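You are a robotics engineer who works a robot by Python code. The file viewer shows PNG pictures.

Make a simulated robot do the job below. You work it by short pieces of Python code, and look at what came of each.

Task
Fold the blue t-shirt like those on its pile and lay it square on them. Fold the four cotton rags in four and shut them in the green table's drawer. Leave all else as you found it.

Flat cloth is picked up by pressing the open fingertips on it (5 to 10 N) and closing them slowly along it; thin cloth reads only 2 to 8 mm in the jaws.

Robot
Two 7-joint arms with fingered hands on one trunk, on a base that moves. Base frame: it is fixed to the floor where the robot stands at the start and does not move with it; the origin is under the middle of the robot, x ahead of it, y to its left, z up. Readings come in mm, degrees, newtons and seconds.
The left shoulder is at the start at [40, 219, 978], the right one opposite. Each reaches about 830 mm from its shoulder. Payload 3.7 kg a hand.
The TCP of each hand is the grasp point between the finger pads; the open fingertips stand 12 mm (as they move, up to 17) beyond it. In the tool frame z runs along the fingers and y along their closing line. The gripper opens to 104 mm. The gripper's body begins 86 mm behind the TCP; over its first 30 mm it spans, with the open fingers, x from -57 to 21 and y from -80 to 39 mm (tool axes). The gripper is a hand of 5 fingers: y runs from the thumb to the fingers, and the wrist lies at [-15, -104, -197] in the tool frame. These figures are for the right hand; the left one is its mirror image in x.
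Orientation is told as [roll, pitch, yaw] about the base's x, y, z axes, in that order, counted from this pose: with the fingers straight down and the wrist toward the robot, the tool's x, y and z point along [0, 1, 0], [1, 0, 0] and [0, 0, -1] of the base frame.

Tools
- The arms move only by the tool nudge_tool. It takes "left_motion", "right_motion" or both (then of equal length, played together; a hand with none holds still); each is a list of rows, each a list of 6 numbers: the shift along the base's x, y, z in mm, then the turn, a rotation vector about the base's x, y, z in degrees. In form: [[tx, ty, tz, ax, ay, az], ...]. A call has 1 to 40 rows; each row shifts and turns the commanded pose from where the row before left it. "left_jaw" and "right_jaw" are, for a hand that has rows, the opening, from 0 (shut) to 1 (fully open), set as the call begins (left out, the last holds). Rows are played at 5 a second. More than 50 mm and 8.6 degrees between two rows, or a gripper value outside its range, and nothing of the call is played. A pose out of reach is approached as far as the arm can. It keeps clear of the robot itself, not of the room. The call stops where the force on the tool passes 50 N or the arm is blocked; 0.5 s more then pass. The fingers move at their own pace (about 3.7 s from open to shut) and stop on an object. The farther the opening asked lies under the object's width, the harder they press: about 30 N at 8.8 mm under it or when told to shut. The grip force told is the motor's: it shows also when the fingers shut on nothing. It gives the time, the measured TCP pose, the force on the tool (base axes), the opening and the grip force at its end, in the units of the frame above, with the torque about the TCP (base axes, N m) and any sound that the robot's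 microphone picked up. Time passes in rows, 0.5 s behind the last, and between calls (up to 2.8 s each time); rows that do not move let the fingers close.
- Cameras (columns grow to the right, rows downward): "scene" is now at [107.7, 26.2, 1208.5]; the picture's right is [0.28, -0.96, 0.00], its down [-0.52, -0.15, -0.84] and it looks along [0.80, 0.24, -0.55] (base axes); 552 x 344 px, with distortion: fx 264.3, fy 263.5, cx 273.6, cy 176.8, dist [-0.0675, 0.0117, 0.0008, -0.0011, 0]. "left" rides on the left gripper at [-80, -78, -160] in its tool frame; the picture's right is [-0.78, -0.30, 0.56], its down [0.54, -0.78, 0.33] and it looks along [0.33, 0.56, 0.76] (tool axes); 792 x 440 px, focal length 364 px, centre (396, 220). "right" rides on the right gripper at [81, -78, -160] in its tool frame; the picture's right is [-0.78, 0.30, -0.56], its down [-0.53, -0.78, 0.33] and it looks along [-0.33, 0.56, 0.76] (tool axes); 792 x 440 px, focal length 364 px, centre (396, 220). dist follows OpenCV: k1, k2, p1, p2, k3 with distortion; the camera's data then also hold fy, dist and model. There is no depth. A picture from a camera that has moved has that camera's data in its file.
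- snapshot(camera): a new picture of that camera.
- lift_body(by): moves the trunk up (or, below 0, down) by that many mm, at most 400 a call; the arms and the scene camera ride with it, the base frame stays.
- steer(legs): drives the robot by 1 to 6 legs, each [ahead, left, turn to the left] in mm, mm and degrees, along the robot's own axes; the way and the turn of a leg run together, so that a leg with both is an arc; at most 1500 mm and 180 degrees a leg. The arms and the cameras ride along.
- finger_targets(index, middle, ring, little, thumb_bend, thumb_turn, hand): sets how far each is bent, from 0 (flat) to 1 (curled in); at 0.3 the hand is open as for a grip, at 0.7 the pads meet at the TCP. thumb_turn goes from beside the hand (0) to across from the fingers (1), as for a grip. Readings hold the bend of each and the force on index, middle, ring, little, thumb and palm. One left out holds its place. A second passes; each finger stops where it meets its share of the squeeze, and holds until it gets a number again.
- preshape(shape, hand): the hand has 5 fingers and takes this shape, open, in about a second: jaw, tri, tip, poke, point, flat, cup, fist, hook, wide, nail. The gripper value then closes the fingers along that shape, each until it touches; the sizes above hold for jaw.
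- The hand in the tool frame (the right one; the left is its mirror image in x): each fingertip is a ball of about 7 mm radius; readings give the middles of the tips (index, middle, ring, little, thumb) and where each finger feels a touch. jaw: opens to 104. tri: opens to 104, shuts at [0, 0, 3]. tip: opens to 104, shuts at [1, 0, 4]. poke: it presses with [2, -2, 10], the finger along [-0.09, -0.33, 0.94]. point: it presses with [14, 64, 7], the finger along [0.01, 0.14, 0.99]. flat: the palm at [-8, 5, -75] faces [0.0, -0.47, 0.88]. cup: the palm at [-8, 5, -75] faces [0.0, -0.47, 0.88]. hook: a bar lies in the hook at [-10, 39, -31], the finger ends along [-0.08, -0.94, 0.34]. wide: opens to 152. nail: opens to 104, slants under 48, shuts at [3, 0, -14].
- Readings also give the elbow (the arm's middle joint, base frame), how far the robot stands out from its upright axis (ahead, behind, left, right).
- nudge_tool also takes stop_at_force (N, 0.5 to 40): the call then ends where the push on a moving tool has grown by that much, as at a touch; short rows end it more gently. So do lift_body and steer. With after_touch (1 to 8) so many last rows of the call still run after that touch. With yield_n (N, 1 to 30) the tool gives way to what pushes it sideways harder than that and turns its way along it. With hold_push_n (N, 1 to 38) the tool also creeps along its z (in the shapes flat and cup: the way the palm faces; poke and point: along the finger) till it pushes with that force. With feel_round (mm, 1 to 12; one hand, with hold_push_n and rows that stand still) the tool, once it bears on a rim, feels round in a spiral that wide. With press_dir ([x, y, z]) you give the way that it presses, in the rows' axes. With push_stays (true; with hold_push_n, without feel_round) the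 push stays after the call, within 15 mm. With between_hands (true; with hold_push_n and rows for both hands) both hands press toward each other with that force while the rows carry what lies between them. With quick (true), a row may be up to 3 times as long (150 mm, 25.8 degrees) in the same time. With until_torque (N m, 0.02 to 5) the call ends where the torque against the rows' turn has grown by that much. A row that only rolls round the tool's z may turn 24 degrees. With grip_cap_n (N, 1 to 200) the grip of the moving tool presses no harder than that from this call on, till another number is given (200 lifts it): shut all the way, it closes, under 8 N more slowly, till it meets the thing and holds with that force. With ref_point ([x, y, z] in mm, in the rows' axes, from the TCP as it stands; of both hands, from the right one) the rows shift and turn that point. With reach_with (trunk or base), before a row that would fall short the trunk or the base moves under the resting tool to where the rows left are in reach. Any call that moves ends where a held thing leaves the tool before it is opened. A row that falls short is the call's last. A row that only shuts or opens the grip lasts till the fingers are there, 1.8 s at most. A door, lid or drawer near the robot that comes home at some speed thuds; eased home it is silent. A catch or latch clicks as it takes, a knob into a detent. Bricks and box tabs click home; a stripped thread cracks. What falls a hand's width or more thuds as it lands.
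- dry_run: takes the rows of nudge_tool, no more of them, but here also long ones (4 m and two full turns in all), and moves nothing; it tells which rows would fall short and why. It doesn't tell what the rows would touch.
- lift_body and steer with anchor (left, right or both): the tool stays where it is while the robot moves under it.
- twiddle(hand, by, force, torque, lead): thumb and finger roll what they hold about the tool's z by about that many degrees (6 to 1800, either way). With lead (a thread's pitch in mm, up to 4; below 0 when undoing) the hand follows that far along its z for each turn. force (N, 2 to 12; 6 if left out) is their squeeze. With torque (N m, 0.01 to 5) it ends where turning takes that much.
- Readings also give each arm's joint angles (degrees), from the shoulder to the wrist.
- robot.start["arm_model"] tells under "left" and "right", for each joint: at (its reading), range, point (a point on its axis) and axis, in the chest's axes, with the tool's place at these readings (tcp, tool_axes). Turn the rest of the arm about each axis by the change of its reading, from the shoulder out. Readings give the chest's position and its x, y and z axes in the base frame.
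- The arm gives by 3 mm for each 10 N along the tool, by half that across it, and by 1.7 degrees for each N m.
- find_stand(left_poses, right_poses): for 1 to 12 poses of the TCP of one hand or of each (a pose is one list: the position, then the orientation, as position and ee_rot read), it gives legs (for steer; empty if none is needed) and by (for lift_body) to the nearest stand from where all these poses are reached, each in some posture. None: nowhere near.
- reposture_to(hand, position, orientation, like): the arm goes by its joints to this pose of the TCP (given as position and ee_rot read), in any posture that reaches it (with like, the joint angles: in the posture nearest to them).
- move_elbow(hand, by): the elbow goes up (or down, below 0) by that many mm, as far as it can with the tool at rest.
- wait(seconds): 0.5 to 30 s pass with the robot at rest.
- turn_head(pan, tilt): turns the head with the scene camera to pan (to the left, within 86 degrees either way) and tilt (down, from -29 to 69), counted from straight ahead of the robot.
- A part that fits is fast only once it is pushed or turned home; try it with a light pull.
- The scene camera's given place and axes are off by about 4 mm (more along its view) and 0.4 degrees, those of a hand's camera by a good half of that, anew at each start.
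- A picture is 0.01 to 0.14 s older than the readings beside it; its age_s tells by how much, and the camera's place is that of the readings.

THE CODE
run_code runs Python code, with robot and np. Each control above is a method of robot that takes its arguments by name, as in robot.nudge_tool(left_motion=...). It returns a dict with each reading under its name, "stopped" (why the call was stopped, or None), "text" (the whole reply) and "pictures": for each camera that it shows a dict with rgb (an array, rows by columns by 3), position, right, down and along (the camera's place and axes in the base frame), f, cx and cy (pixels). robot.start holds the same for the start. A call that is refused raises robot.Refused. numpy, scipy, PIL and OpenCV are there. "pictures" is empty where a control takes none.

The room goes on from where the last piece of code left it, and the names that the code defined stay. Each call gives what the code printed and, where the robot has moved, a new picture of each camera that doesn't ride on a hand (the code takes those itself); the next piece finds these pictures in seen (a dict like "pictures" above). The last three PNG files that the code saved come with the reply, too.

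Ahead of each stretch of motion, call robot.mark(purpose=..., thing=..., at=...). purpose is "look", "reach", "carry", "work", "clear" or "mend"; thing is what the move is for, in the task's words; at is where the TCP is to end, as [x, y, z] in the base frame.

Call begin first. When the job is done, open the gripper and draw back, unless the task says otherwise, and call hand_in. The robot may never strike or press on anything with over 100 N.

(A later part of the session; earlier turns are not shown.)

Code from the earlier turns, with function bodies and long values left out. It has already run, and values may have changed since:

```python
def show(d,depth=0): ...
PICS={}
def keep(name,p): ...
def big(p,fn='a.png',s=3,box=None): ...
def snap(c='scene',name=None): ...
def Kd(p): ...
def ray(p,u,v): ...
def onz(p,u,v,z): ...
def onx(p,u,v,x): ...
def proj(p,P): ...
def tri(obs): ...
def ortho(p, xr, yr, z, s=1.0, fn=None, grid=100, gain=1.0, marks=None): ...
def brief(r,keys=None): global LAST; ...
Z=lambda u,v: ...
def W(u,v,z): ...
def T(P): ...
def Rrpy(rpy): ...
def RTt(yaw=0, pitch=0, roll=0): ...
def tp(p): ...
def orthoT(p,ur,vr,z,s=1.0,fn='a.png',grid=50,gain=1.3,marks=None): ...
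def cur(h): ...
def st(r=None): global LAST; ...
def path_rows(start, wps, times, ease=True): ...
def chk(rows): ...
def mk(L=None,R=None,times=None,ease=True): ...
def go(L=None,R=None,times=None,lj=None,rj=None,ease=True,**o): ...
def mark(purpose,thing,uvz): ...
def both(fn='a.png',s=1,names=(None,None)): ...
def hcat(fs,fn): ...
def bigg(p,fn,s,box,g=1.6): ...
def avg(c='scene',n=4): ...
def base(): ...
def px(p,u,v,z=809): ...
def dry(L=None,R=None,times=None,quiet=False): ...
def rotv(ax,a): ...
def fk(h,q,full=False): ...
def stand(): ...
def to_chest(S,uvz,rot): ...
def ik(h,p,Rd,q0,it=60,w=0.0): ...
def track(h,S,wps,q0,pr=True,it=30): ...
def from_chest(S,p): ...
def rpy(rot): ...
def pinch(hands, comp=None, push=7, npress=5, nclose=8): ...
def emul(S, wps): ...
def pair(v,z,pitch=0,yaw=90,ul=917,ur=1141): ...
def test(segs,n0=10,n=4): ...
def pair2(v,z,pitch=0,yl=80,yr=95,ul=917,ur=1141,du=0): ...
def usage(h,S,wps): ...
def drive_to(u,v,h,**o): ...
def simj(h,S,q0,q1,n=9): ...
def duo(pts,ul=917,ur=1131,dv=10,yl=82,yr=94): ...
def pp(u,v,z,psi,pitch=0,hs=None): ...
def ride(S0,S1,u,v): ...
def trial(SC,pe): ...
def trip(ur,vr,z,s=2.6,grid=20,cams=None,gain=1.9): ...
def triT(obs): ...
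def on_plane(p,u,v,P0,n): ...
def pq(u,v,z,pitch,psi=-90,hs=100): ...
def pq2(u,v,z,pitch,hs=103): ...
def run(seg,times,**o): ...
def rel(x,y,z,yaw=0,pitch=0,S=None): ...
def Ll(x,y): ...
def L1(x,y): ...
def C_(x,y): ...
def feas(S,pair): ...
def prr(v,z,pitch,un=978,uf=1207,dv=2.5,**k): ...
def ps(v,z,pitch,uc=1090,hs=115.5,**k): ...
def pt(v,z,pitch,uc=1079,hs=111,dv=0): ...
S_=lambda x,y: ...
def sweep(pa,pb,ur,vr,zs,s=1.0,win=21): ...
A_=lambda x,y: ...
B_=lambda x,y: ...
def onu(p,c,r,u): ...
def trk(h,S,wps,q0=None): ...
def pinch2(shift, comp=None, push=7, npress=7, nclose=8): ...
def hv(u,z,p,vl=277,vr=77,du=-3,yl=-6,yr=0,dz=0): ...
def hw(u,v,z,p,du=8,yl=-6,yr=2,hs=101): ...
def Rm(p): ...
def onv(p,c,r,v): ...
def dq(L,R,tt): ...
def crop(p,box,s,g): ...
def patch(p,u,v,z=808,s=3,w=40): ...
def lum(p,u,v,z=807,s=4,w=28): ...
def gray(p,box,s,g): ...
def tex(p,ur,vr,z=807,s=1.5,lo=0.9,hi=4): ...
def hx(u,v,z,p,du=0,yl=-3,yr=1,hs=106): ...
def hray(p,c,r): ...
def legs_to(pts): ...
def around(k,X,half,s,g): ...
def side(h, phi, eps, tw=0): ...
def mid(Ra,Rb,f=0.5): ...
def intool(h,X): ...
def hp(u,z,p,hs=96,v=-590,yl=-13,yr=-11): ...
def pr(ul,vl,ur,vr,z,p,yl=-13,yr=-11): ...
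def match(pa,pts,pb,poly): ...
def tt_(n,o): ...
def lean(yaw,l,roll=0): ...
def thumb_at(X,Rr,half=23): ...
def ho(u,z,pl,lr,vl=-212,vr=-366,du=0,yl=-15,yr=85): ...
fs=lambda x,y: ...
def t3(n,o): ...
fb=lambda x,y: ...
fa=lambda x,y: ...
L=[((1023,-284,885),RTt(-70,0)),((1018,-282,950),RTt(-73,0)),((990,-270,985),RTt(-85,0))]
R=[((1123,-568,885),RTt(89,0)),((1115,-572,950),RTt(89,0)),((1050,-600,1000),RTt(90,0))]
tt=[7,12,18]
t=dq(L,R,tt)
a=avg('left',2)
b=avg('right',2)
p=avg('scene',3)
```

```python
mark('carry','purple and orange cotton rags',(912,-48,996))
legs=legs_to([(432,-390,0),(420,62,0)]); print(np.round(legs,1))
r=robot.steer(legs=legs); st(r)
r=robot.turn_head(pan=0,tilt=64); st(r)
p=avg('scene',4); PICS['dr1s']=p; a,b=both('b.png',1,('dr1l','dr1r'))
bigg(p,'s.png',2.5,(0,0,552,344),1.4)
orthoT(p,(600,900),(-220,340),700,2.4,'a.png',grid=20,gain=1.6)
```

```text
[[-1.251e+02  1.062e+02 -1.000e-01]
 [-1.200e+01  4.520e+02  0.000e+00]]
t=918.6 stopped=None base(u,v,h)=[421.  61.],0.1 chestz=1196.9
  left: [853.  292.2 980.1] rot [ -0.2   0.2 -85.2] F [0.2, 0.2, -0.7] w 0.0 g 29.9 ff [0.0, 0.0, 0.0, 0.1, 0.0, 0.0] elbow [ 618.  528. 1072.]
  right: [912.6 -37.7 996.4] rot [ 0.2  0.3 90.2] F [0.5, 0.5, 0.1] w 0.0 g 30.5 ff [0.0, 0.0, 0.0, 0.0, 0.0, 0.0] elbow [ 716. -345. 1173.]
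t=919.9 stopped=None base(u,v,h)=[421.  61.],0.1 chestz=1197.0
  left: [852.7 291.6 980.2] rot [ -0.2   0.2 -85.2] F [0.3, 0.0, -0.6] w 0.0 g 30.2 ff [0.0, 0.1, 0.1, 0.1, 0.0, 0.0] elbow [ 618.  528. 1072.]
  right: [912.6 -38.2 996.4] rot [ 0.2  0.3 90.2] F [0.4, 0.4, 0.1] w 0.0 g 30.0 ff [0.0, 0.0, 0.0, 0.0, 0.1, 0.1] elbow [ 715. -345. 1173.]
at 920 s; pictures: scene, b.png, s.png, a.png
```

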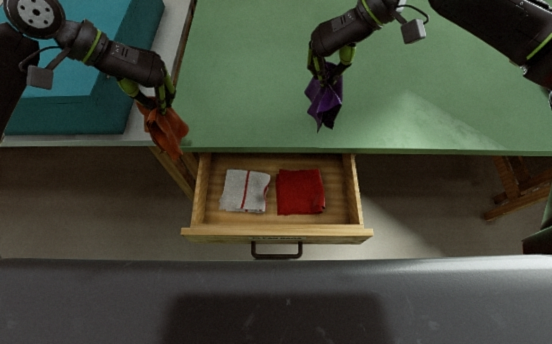

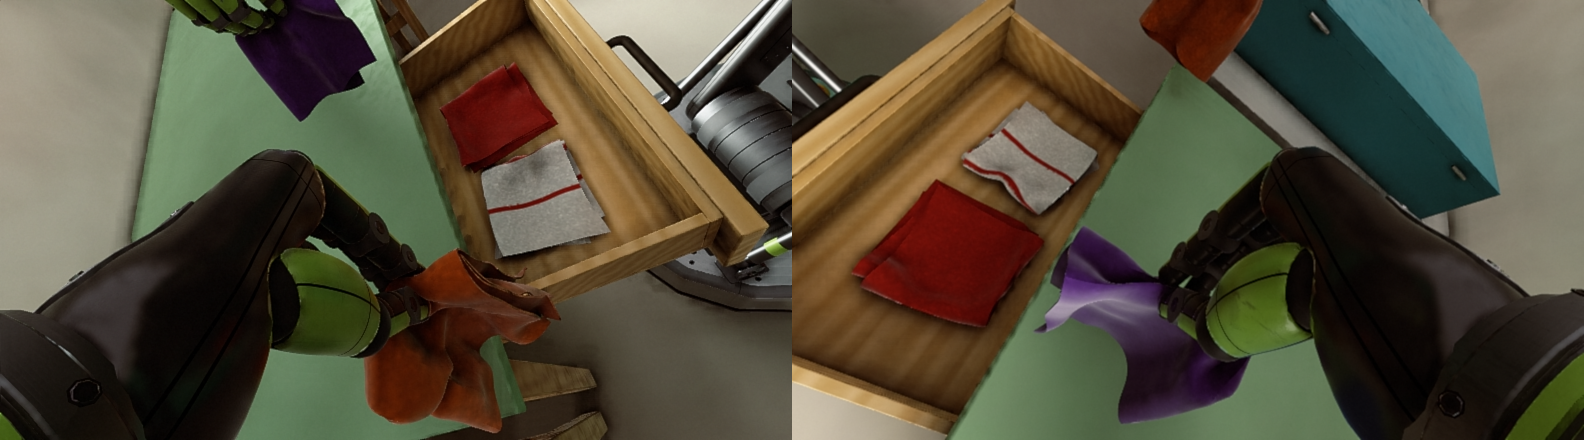

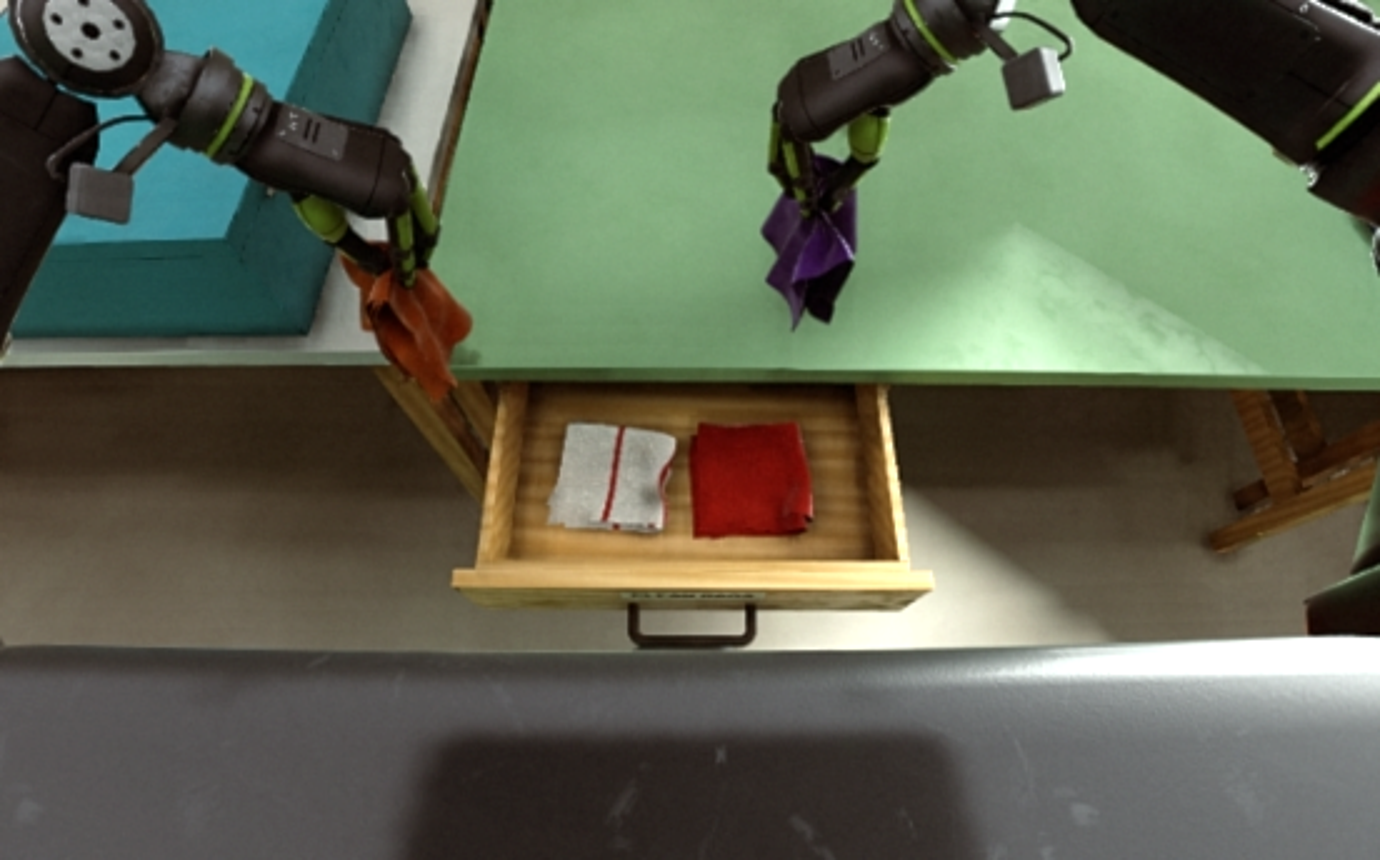

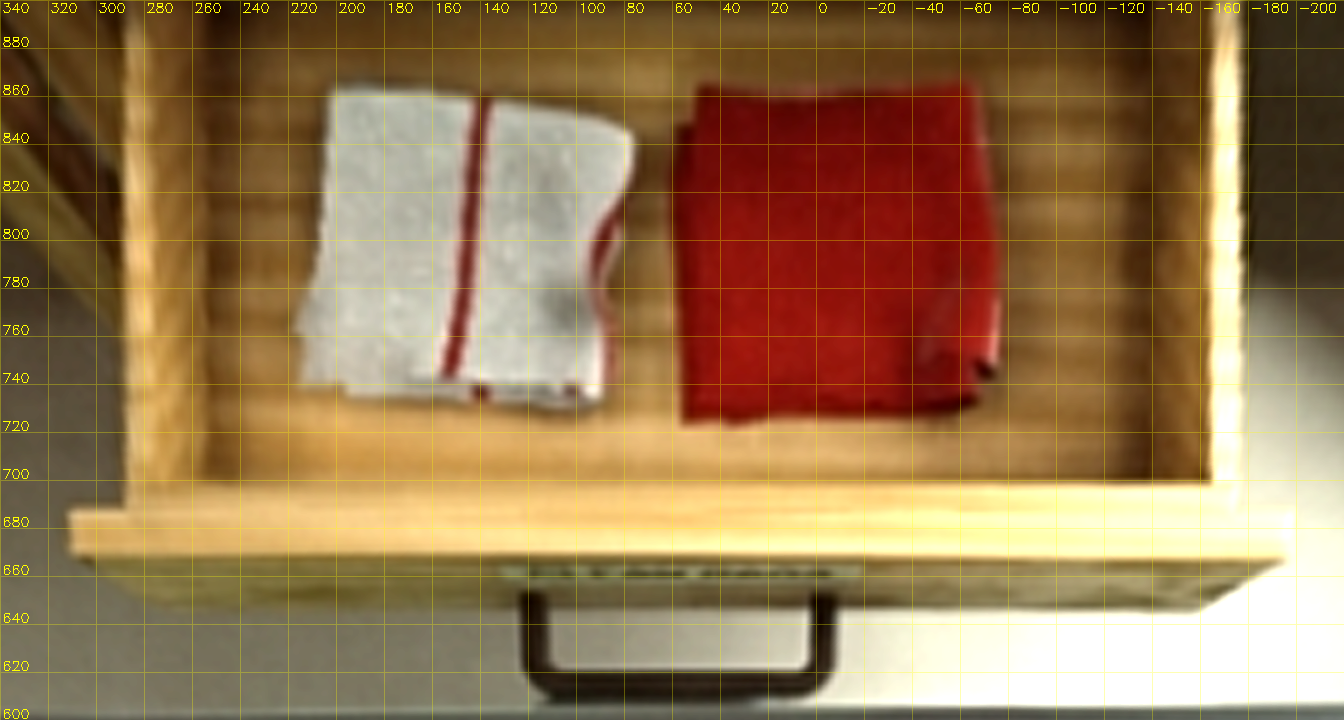

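```python
Y=-90
L=[((805,335,955),RTt(-88,0)),((782,352,880),RTt(Y,3)),((782,320,830),RTt(Y,8)),((782,262,805),RTt(Y,13)),((782,215,780),RTt(Y,17)),((782,185,762),RTt(Y,18)),((782,150,745),RTt(Y,18)),((782,122,729),RTt(Y,18))]
R=[((890,-60,995),RTt(90,0)),((855,-110,990),RTt(90,0)),((825,-160,980),RTt(90,0)),((797,-205,965),RTt(90,0)),((784,-232,945),RTt(90,0)),((782,-240,930),RTt(90,1)),((782,-242,920),RTt(90,1)),((782,-242,915),RTt(90,1))]
tt=[5,10,14,19,24,27,31,35]
t=dq(L,R,tt); print(t); trk('left',stand(),L); trk('right',stand(),R[-1:]+[((782,-240,880),RTt(90,3)),((782,-150,805),RTt(90,13)),((782,0,725),RTt(90,16))])
assert 'every row' in t
```

```text
every row is in reach
l [805 335 955] [ 40.  68. -38. 108. 107. -79. -57.] err 0 0 elbow [ 558.  573. 1110.] wrist [ 816.  440. 1152.]
l [782 352 880] [ 32.  71. -43. 108. 102. -71. -66.] err 0 0 elbow [ 536.  578. 1106.] wrist [ 797.  446. 1082.]
l [782 320 830] [ 34.  64. -51. 109.  90. -67. -58.] err 0 0 elbow [ 558.  562. 1078.] wrist [ 797.  396. 1040.]
l [782 262 805] [ 40.  55. -62. 111.  76. -68. -44.] err 0 0 elbow [ 597.  532. 1053.] wrist [ 797.  319. 1021.]
l [782 215 780] [ 44.  46. -71. 108.  67. -68. -34.] err 0 0 elbow [ 631.  497. 1034.] wrist [797. 257. 999.]
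l [782 185 762] [ 45.  40. -75. 105.  63. -68. -30.] err 0 0 elbow [ 647.  473. 1022.] wrist [797. 223. 982.]
l [782 150 745] [ 45.  34. -77. 101.  60. -67. -27.] err 0 0 elbow [ 659.  444. 1007.] wrist [797. 188. 965.]
l [782 122 729] [ 44.  29. -78.  97.  58. -66. -26.] err 0 0 elbow [665. 419. 994.] wrist [797. 160. 949.]
r [ 782 -242  915] [ 59.  79. -71. 108. 116. -66. -72.] err 0 0 elbow [ 534. -463. 1163.] wrist [ 797. -343. 1114.]
r [ 782 -240  880] [ 50.  76. -65. 107. 110. -64. -71.] err 0 0 elbow [ 539. -460. 1144.] wrist [ 797. -334. 1082.]
r [ 782 -150  805] [ 47.  59. -71. 110.  80. -62. -45.] err 0 0 elbow [ 600. -417. 1079.] wrist [ 797. -207. 1021.]
r [782   0 725] [ 43.  31. -77.  97.  59. -64. -28.] err 0 0 elbow [ 660. -301.  995.] wrist [797. -46. 943.]
at 921 s; pictures: scene
```

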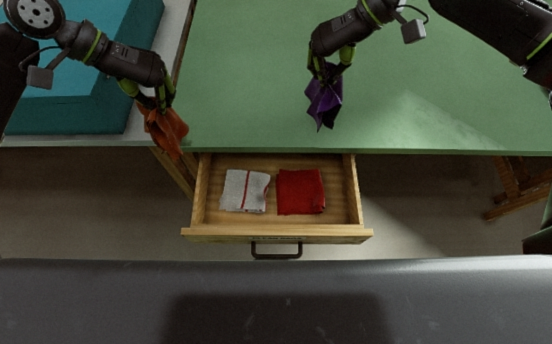

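```python
mark('carry','orange cotton rag',(782,122,729))
r=go(L,R,tt)
a=avg('left',2); b=avg('right',2); p=avg('scene',3); PICS['dr2l']=a; PICS['dr2r']=b; PICS['dr2s']=p
bigg(a,'a.png',2,(0,0,792,440),1.8); bigg(b,'b.png',4,(200,0,560,220),1.8); bigg(p,'s.png',6,(160,110,400,260),1.6)
```

```text
t=928.8 stopped=None base(u,v,h)=[421.  61.],0.1 chestz=1196.9
  left: [782.5 122.2 728.4] rot [  0.2  18.  -90.1] F [0.2, 0.0, -0.1] w 0.0 g 29.9 ff [0.1, 0.0, 0.0, 0.0, 0.0, 0.0] elbow [620. 397. 947.]
  right: [ 781.7 -242.1  915. ] rot [ 0.   1.  90.1] F [0.8, 0.7, 0.1] w 0.0 g 30.1 ff [0.0, 0.0, 0.0, 0.1, 0.0, 0.1] elbow [ 534. -463. 1172.]
  >> left joints allow a turn about the tool's z of: [160.0, -130.0]
  >> right joints allow a turn about the tool's z of: [190.0, -140.0]
at 929 s; pictures: scene, a.png, b.png, s.png
```

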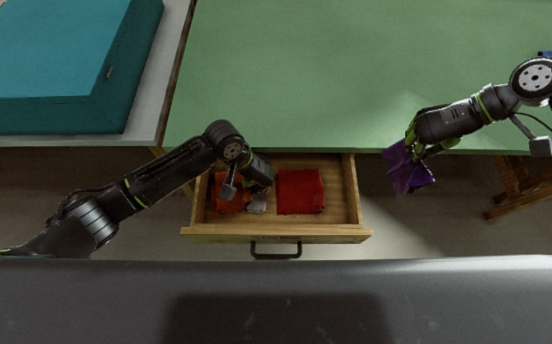

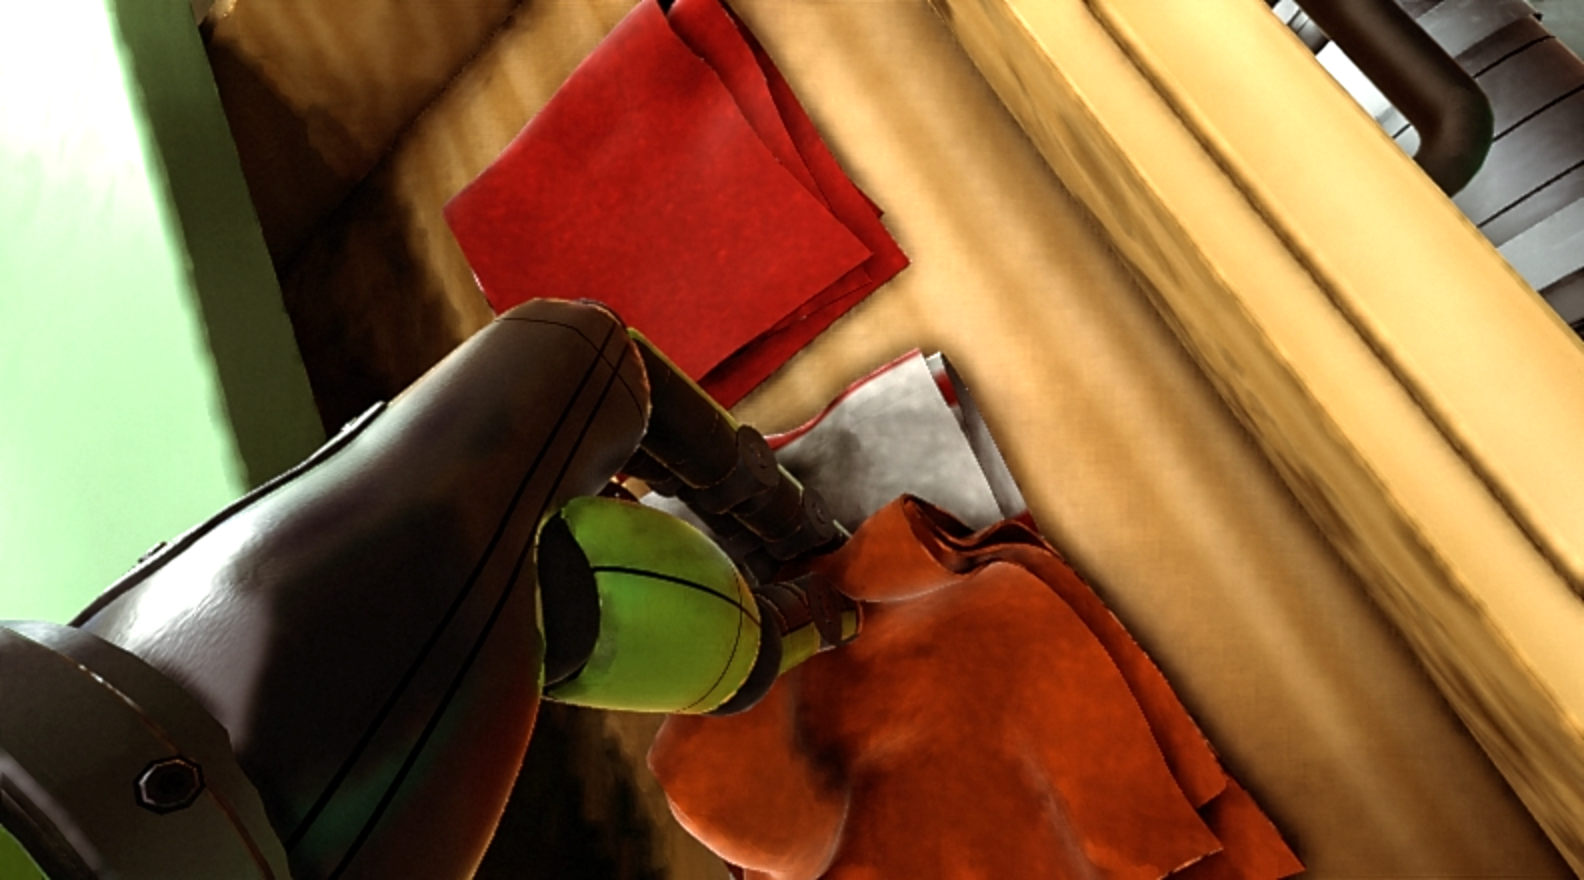

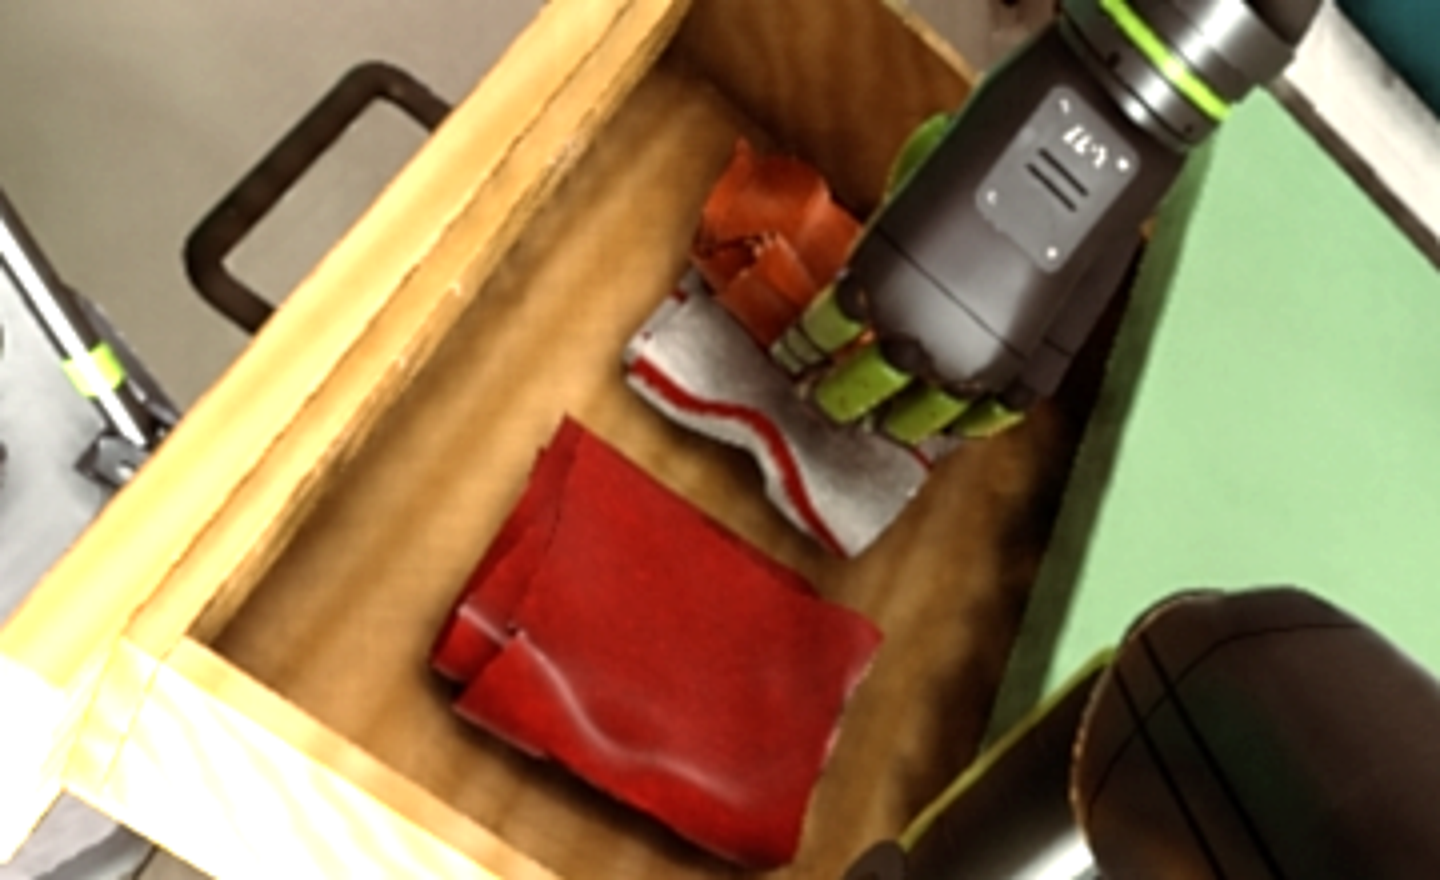

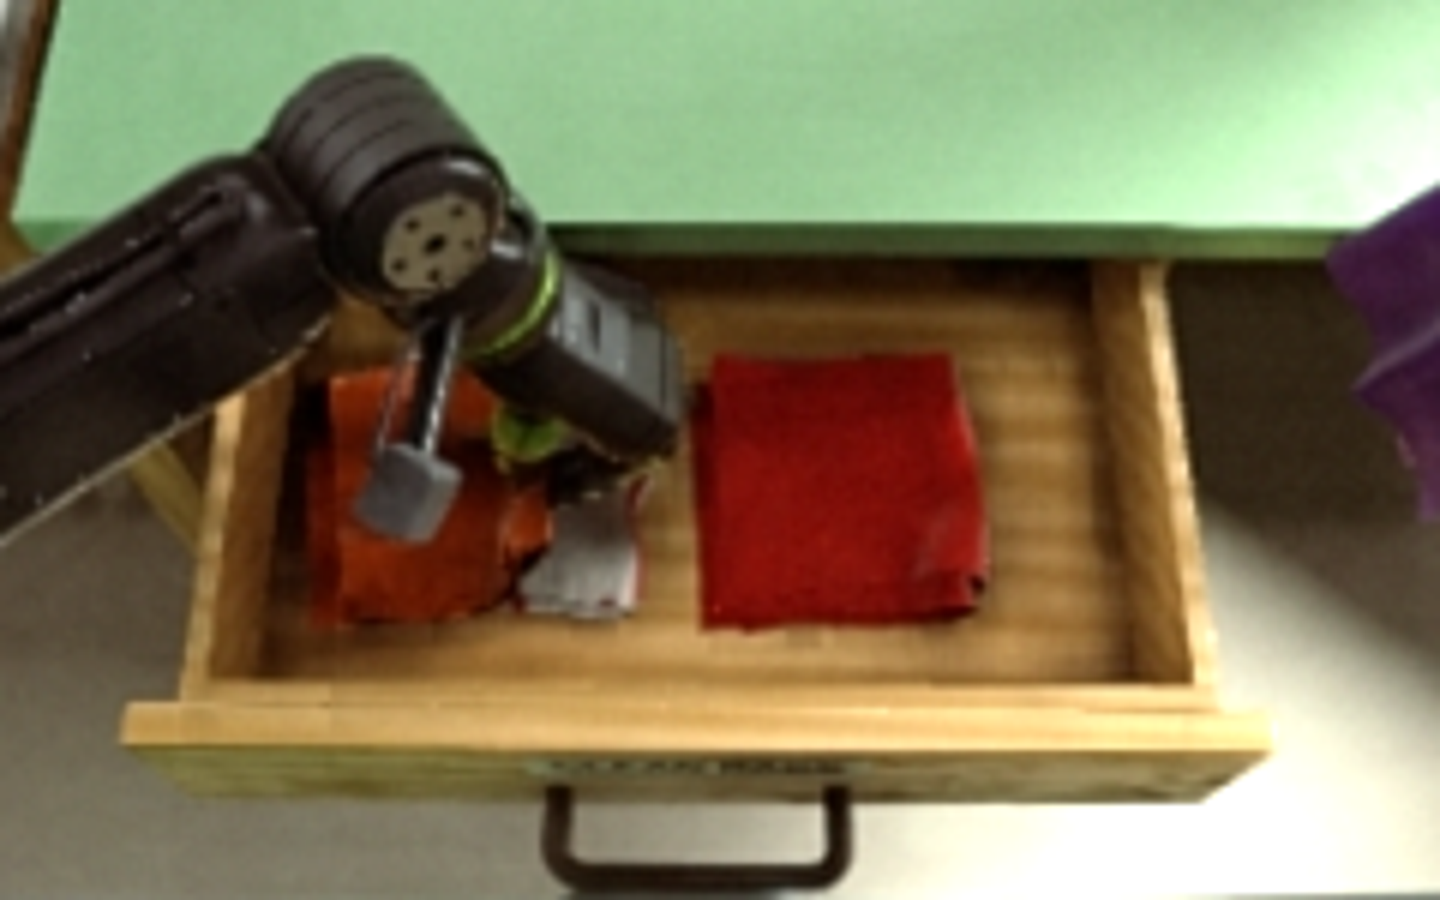

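```python
r=go([((782,113,721),RTt(Y,14))],None,[3])
L=[((782,104,721),RTt(Y,10)),((782,88,724),RTt(Y,7)),((782,82,750),RTt(Y,5)),((784,110,840),RTt(Y,2)),((795,220,960),RTt(-75,0)),((805,300,1010),RTt(-60,0))]
tt=[3,7,10,15,21,25]
t=dq(L,None,tt); print(t); assert 'every row' in t
mark('clear','orange cotton rag',(805,300,1010))
r=go(L,None,tt,lj=0.25)
a=avg('left',2); b=avg('right',2); p=avg('scene',4); PICS['dr3l']=a; PICS['dr3r']=b; PICS['dr3s']=p
bigg(a,'a.png',2,(0,0,792,440),1.8); bigg(b,'b.png',5,(260,0,520,220),1.8); bigg(p,'s.png',8,(190,140,370,240),1.6)
```

```text
t=929.9 stopped=None base(u,v,h)=[421.  61.],0.1 chestz=1196.9
  left: [782.2 113.2 720.8] rot [  0.   14.4 -89.8] F [0.2, 0.3, -0.6] w 0.0 g 30.0 ff [0.0, 0.0, 0.1, 0.1, 0.0, 0.0] elbow [613. 396. 943.]
  right: [ 781.7 -241.9  915.2] rot [ 0.   1.  90.2] F [0.8, 0.7, 0.4] w 0.0 g 30.2 ff [0.1, 0.0, 0.0, 0.1, 0.0, 0.0] elbow [ 534. -463. 1172.]
  >> left joints allow a turn about the tool's z of: [160.0, -120.0]
every row is in reach
t=936.0 stopped=None base(u,v,h)=[421.  61.],0.1 chestz=1196.6
  left: [ 804.4  300.  1010.4] rot [ -0.2  -0.4 -60. ] F [-0.3, 0.5, -0.5] w 26.4 g 0.1 ff [0.0, 0.1, 0.1, 0.0, 0.0, 0.1] elbow [ 557.  557. 1072.]
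  right: [ 781.8 -241.1  914.9] rot [ 0.   1.  90.2] F [0.6, 0.7, 0.2] w 0.0 g 30.1 ff [0.0, 0.0, 0.1, 0.0, 0.0, 0.0] elbow [ 536. -464. 1172.]
  >> left joints allow a turn about the tool's z of: [180.0, -170.0]
at 936 s; pictures: scene, a.png, b.png, s.png
```

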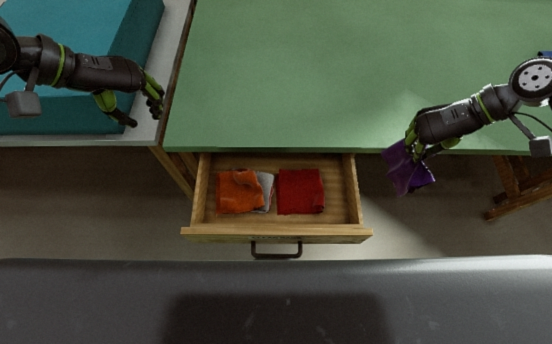

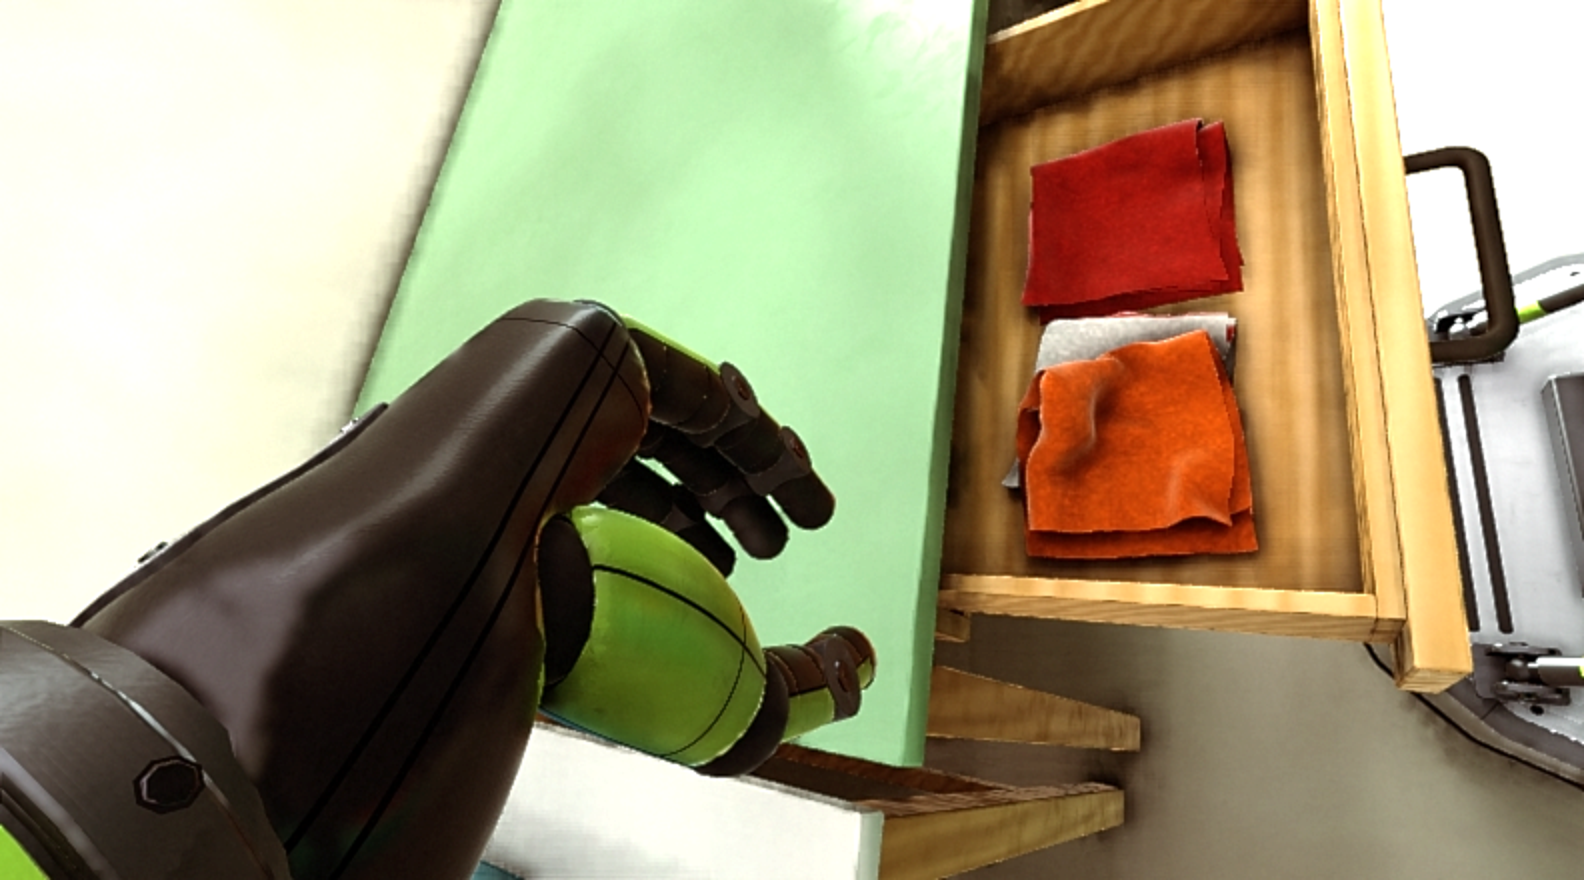

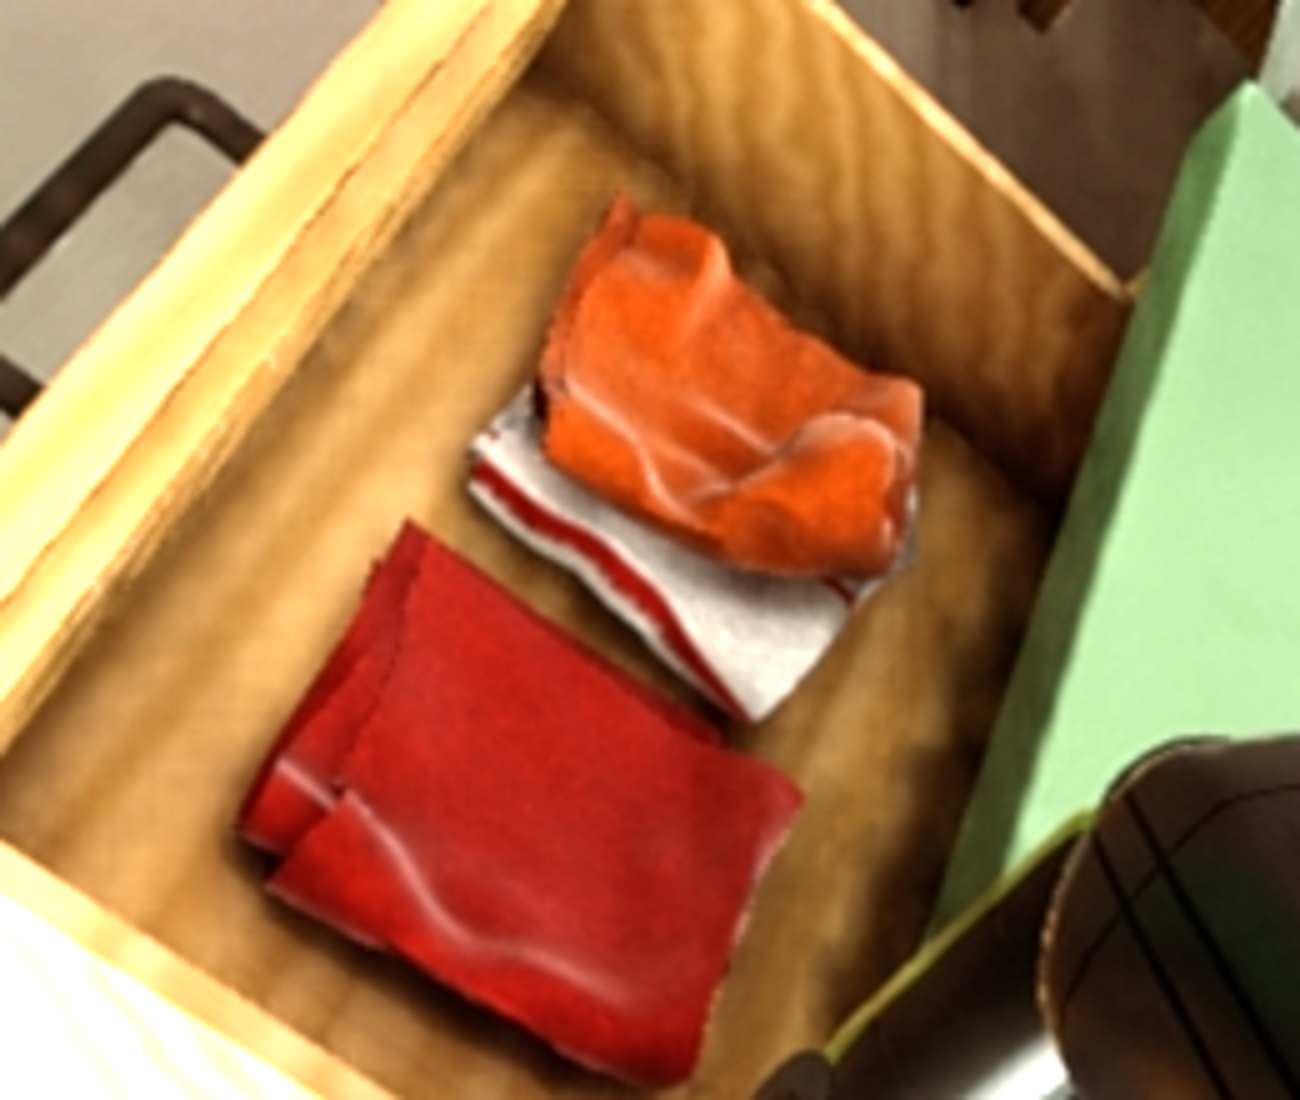

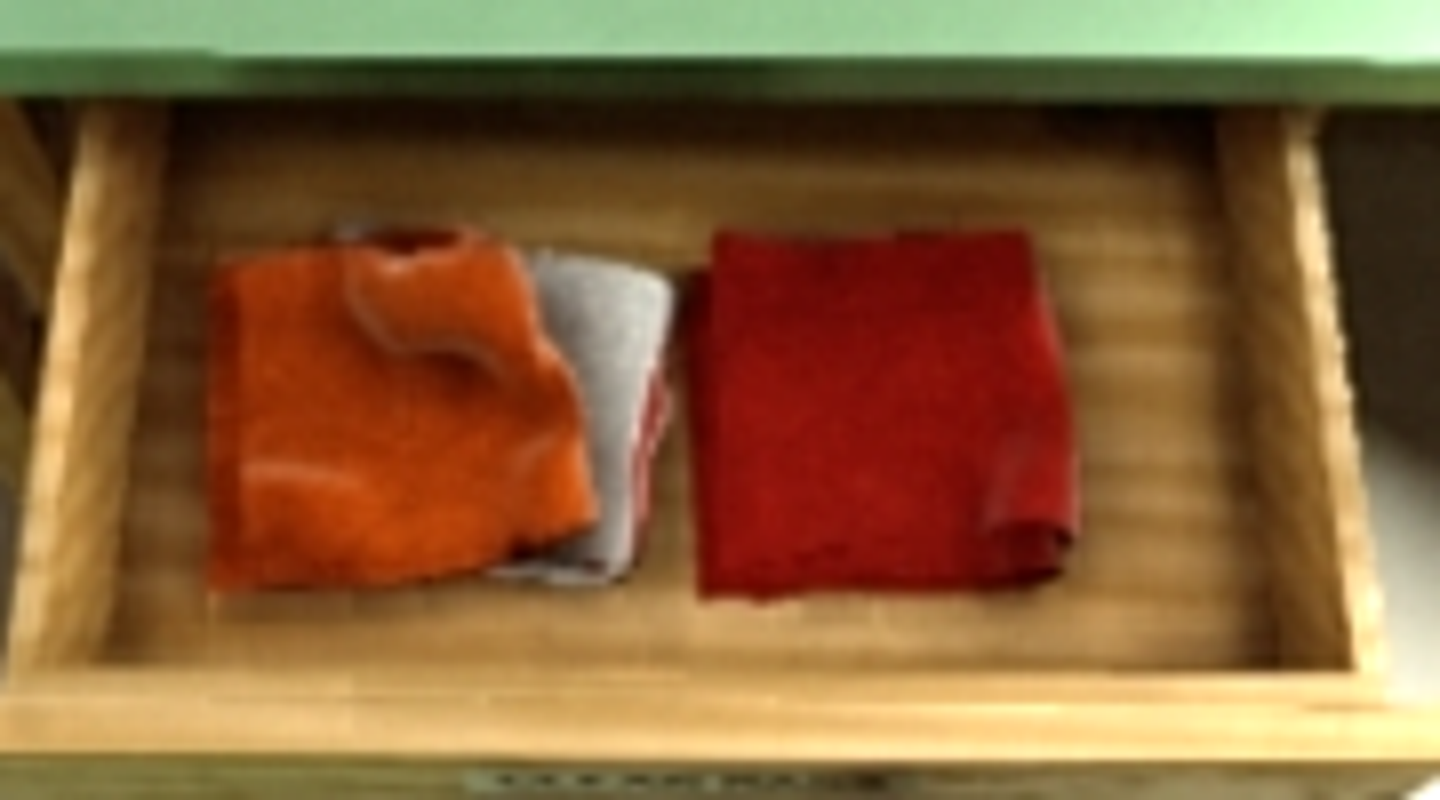

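```python
R=[((782,-238,878),RTt(90,3)),((782,-206,830),RTt(90,8)),((782,-148,805),RTt(90,13)),((782,-101,782),RTt(90,17)),((782,-68,766),RTt(90,18)),((782,-30,750),RTt(90,18)),((782,0,733),RTt(90,17)),((782,22,720),RTt(90,14))]
tt=[3,7,12,17,20,24,28,32]
t=dq(None,R,tt); print(t); assert 'every row' in t
mark('carry','purple cotton rag',(782,22,720))
r=go(None,R,tt)
a=avg('left',2); b=avg('right',2); p=avg('scene',3); PICS['dr4l']=a; PICS['dr4r']=b; PICS['dr4s']=p
bigg(a,'a.png',4,(440,0,720,300),1.8); bigg(b,'b.png',2,(0,0,792,440),1.8); bigg(p,'s.png',6,(160,110,400,260),1.6)
```

```text
every row is in reach
t=943.4 stopped=None base(u,v,h)=[421.  61.],0.1 chestz=1196.9
  left: [ 804.7  300.8 1010.2] rot [ -0.2  -0.5 -60. ] F [0.1, 0.0, -0.1] w 26.4 g 0.1 ff [0.1, 0.1, 0.1, 0.0, 0.1, 0.0] elbow [ 556.  559. 1073.]
  right: [782.6  21.4 719.3] rot [ 0.  14.1 89.6] F [1.1, 0.4, 0.0] w 0.0 g 29.9 ff [0.0, 0.0, 0.0, 0.0, 0.0, 0.0] elbow [ 700. -292. 1037.]
  >> right joints allow a turn about the tool's z of: [140.0, -160.0]
at 943 s; pictures: scene, a.png, b.png, s.png
```

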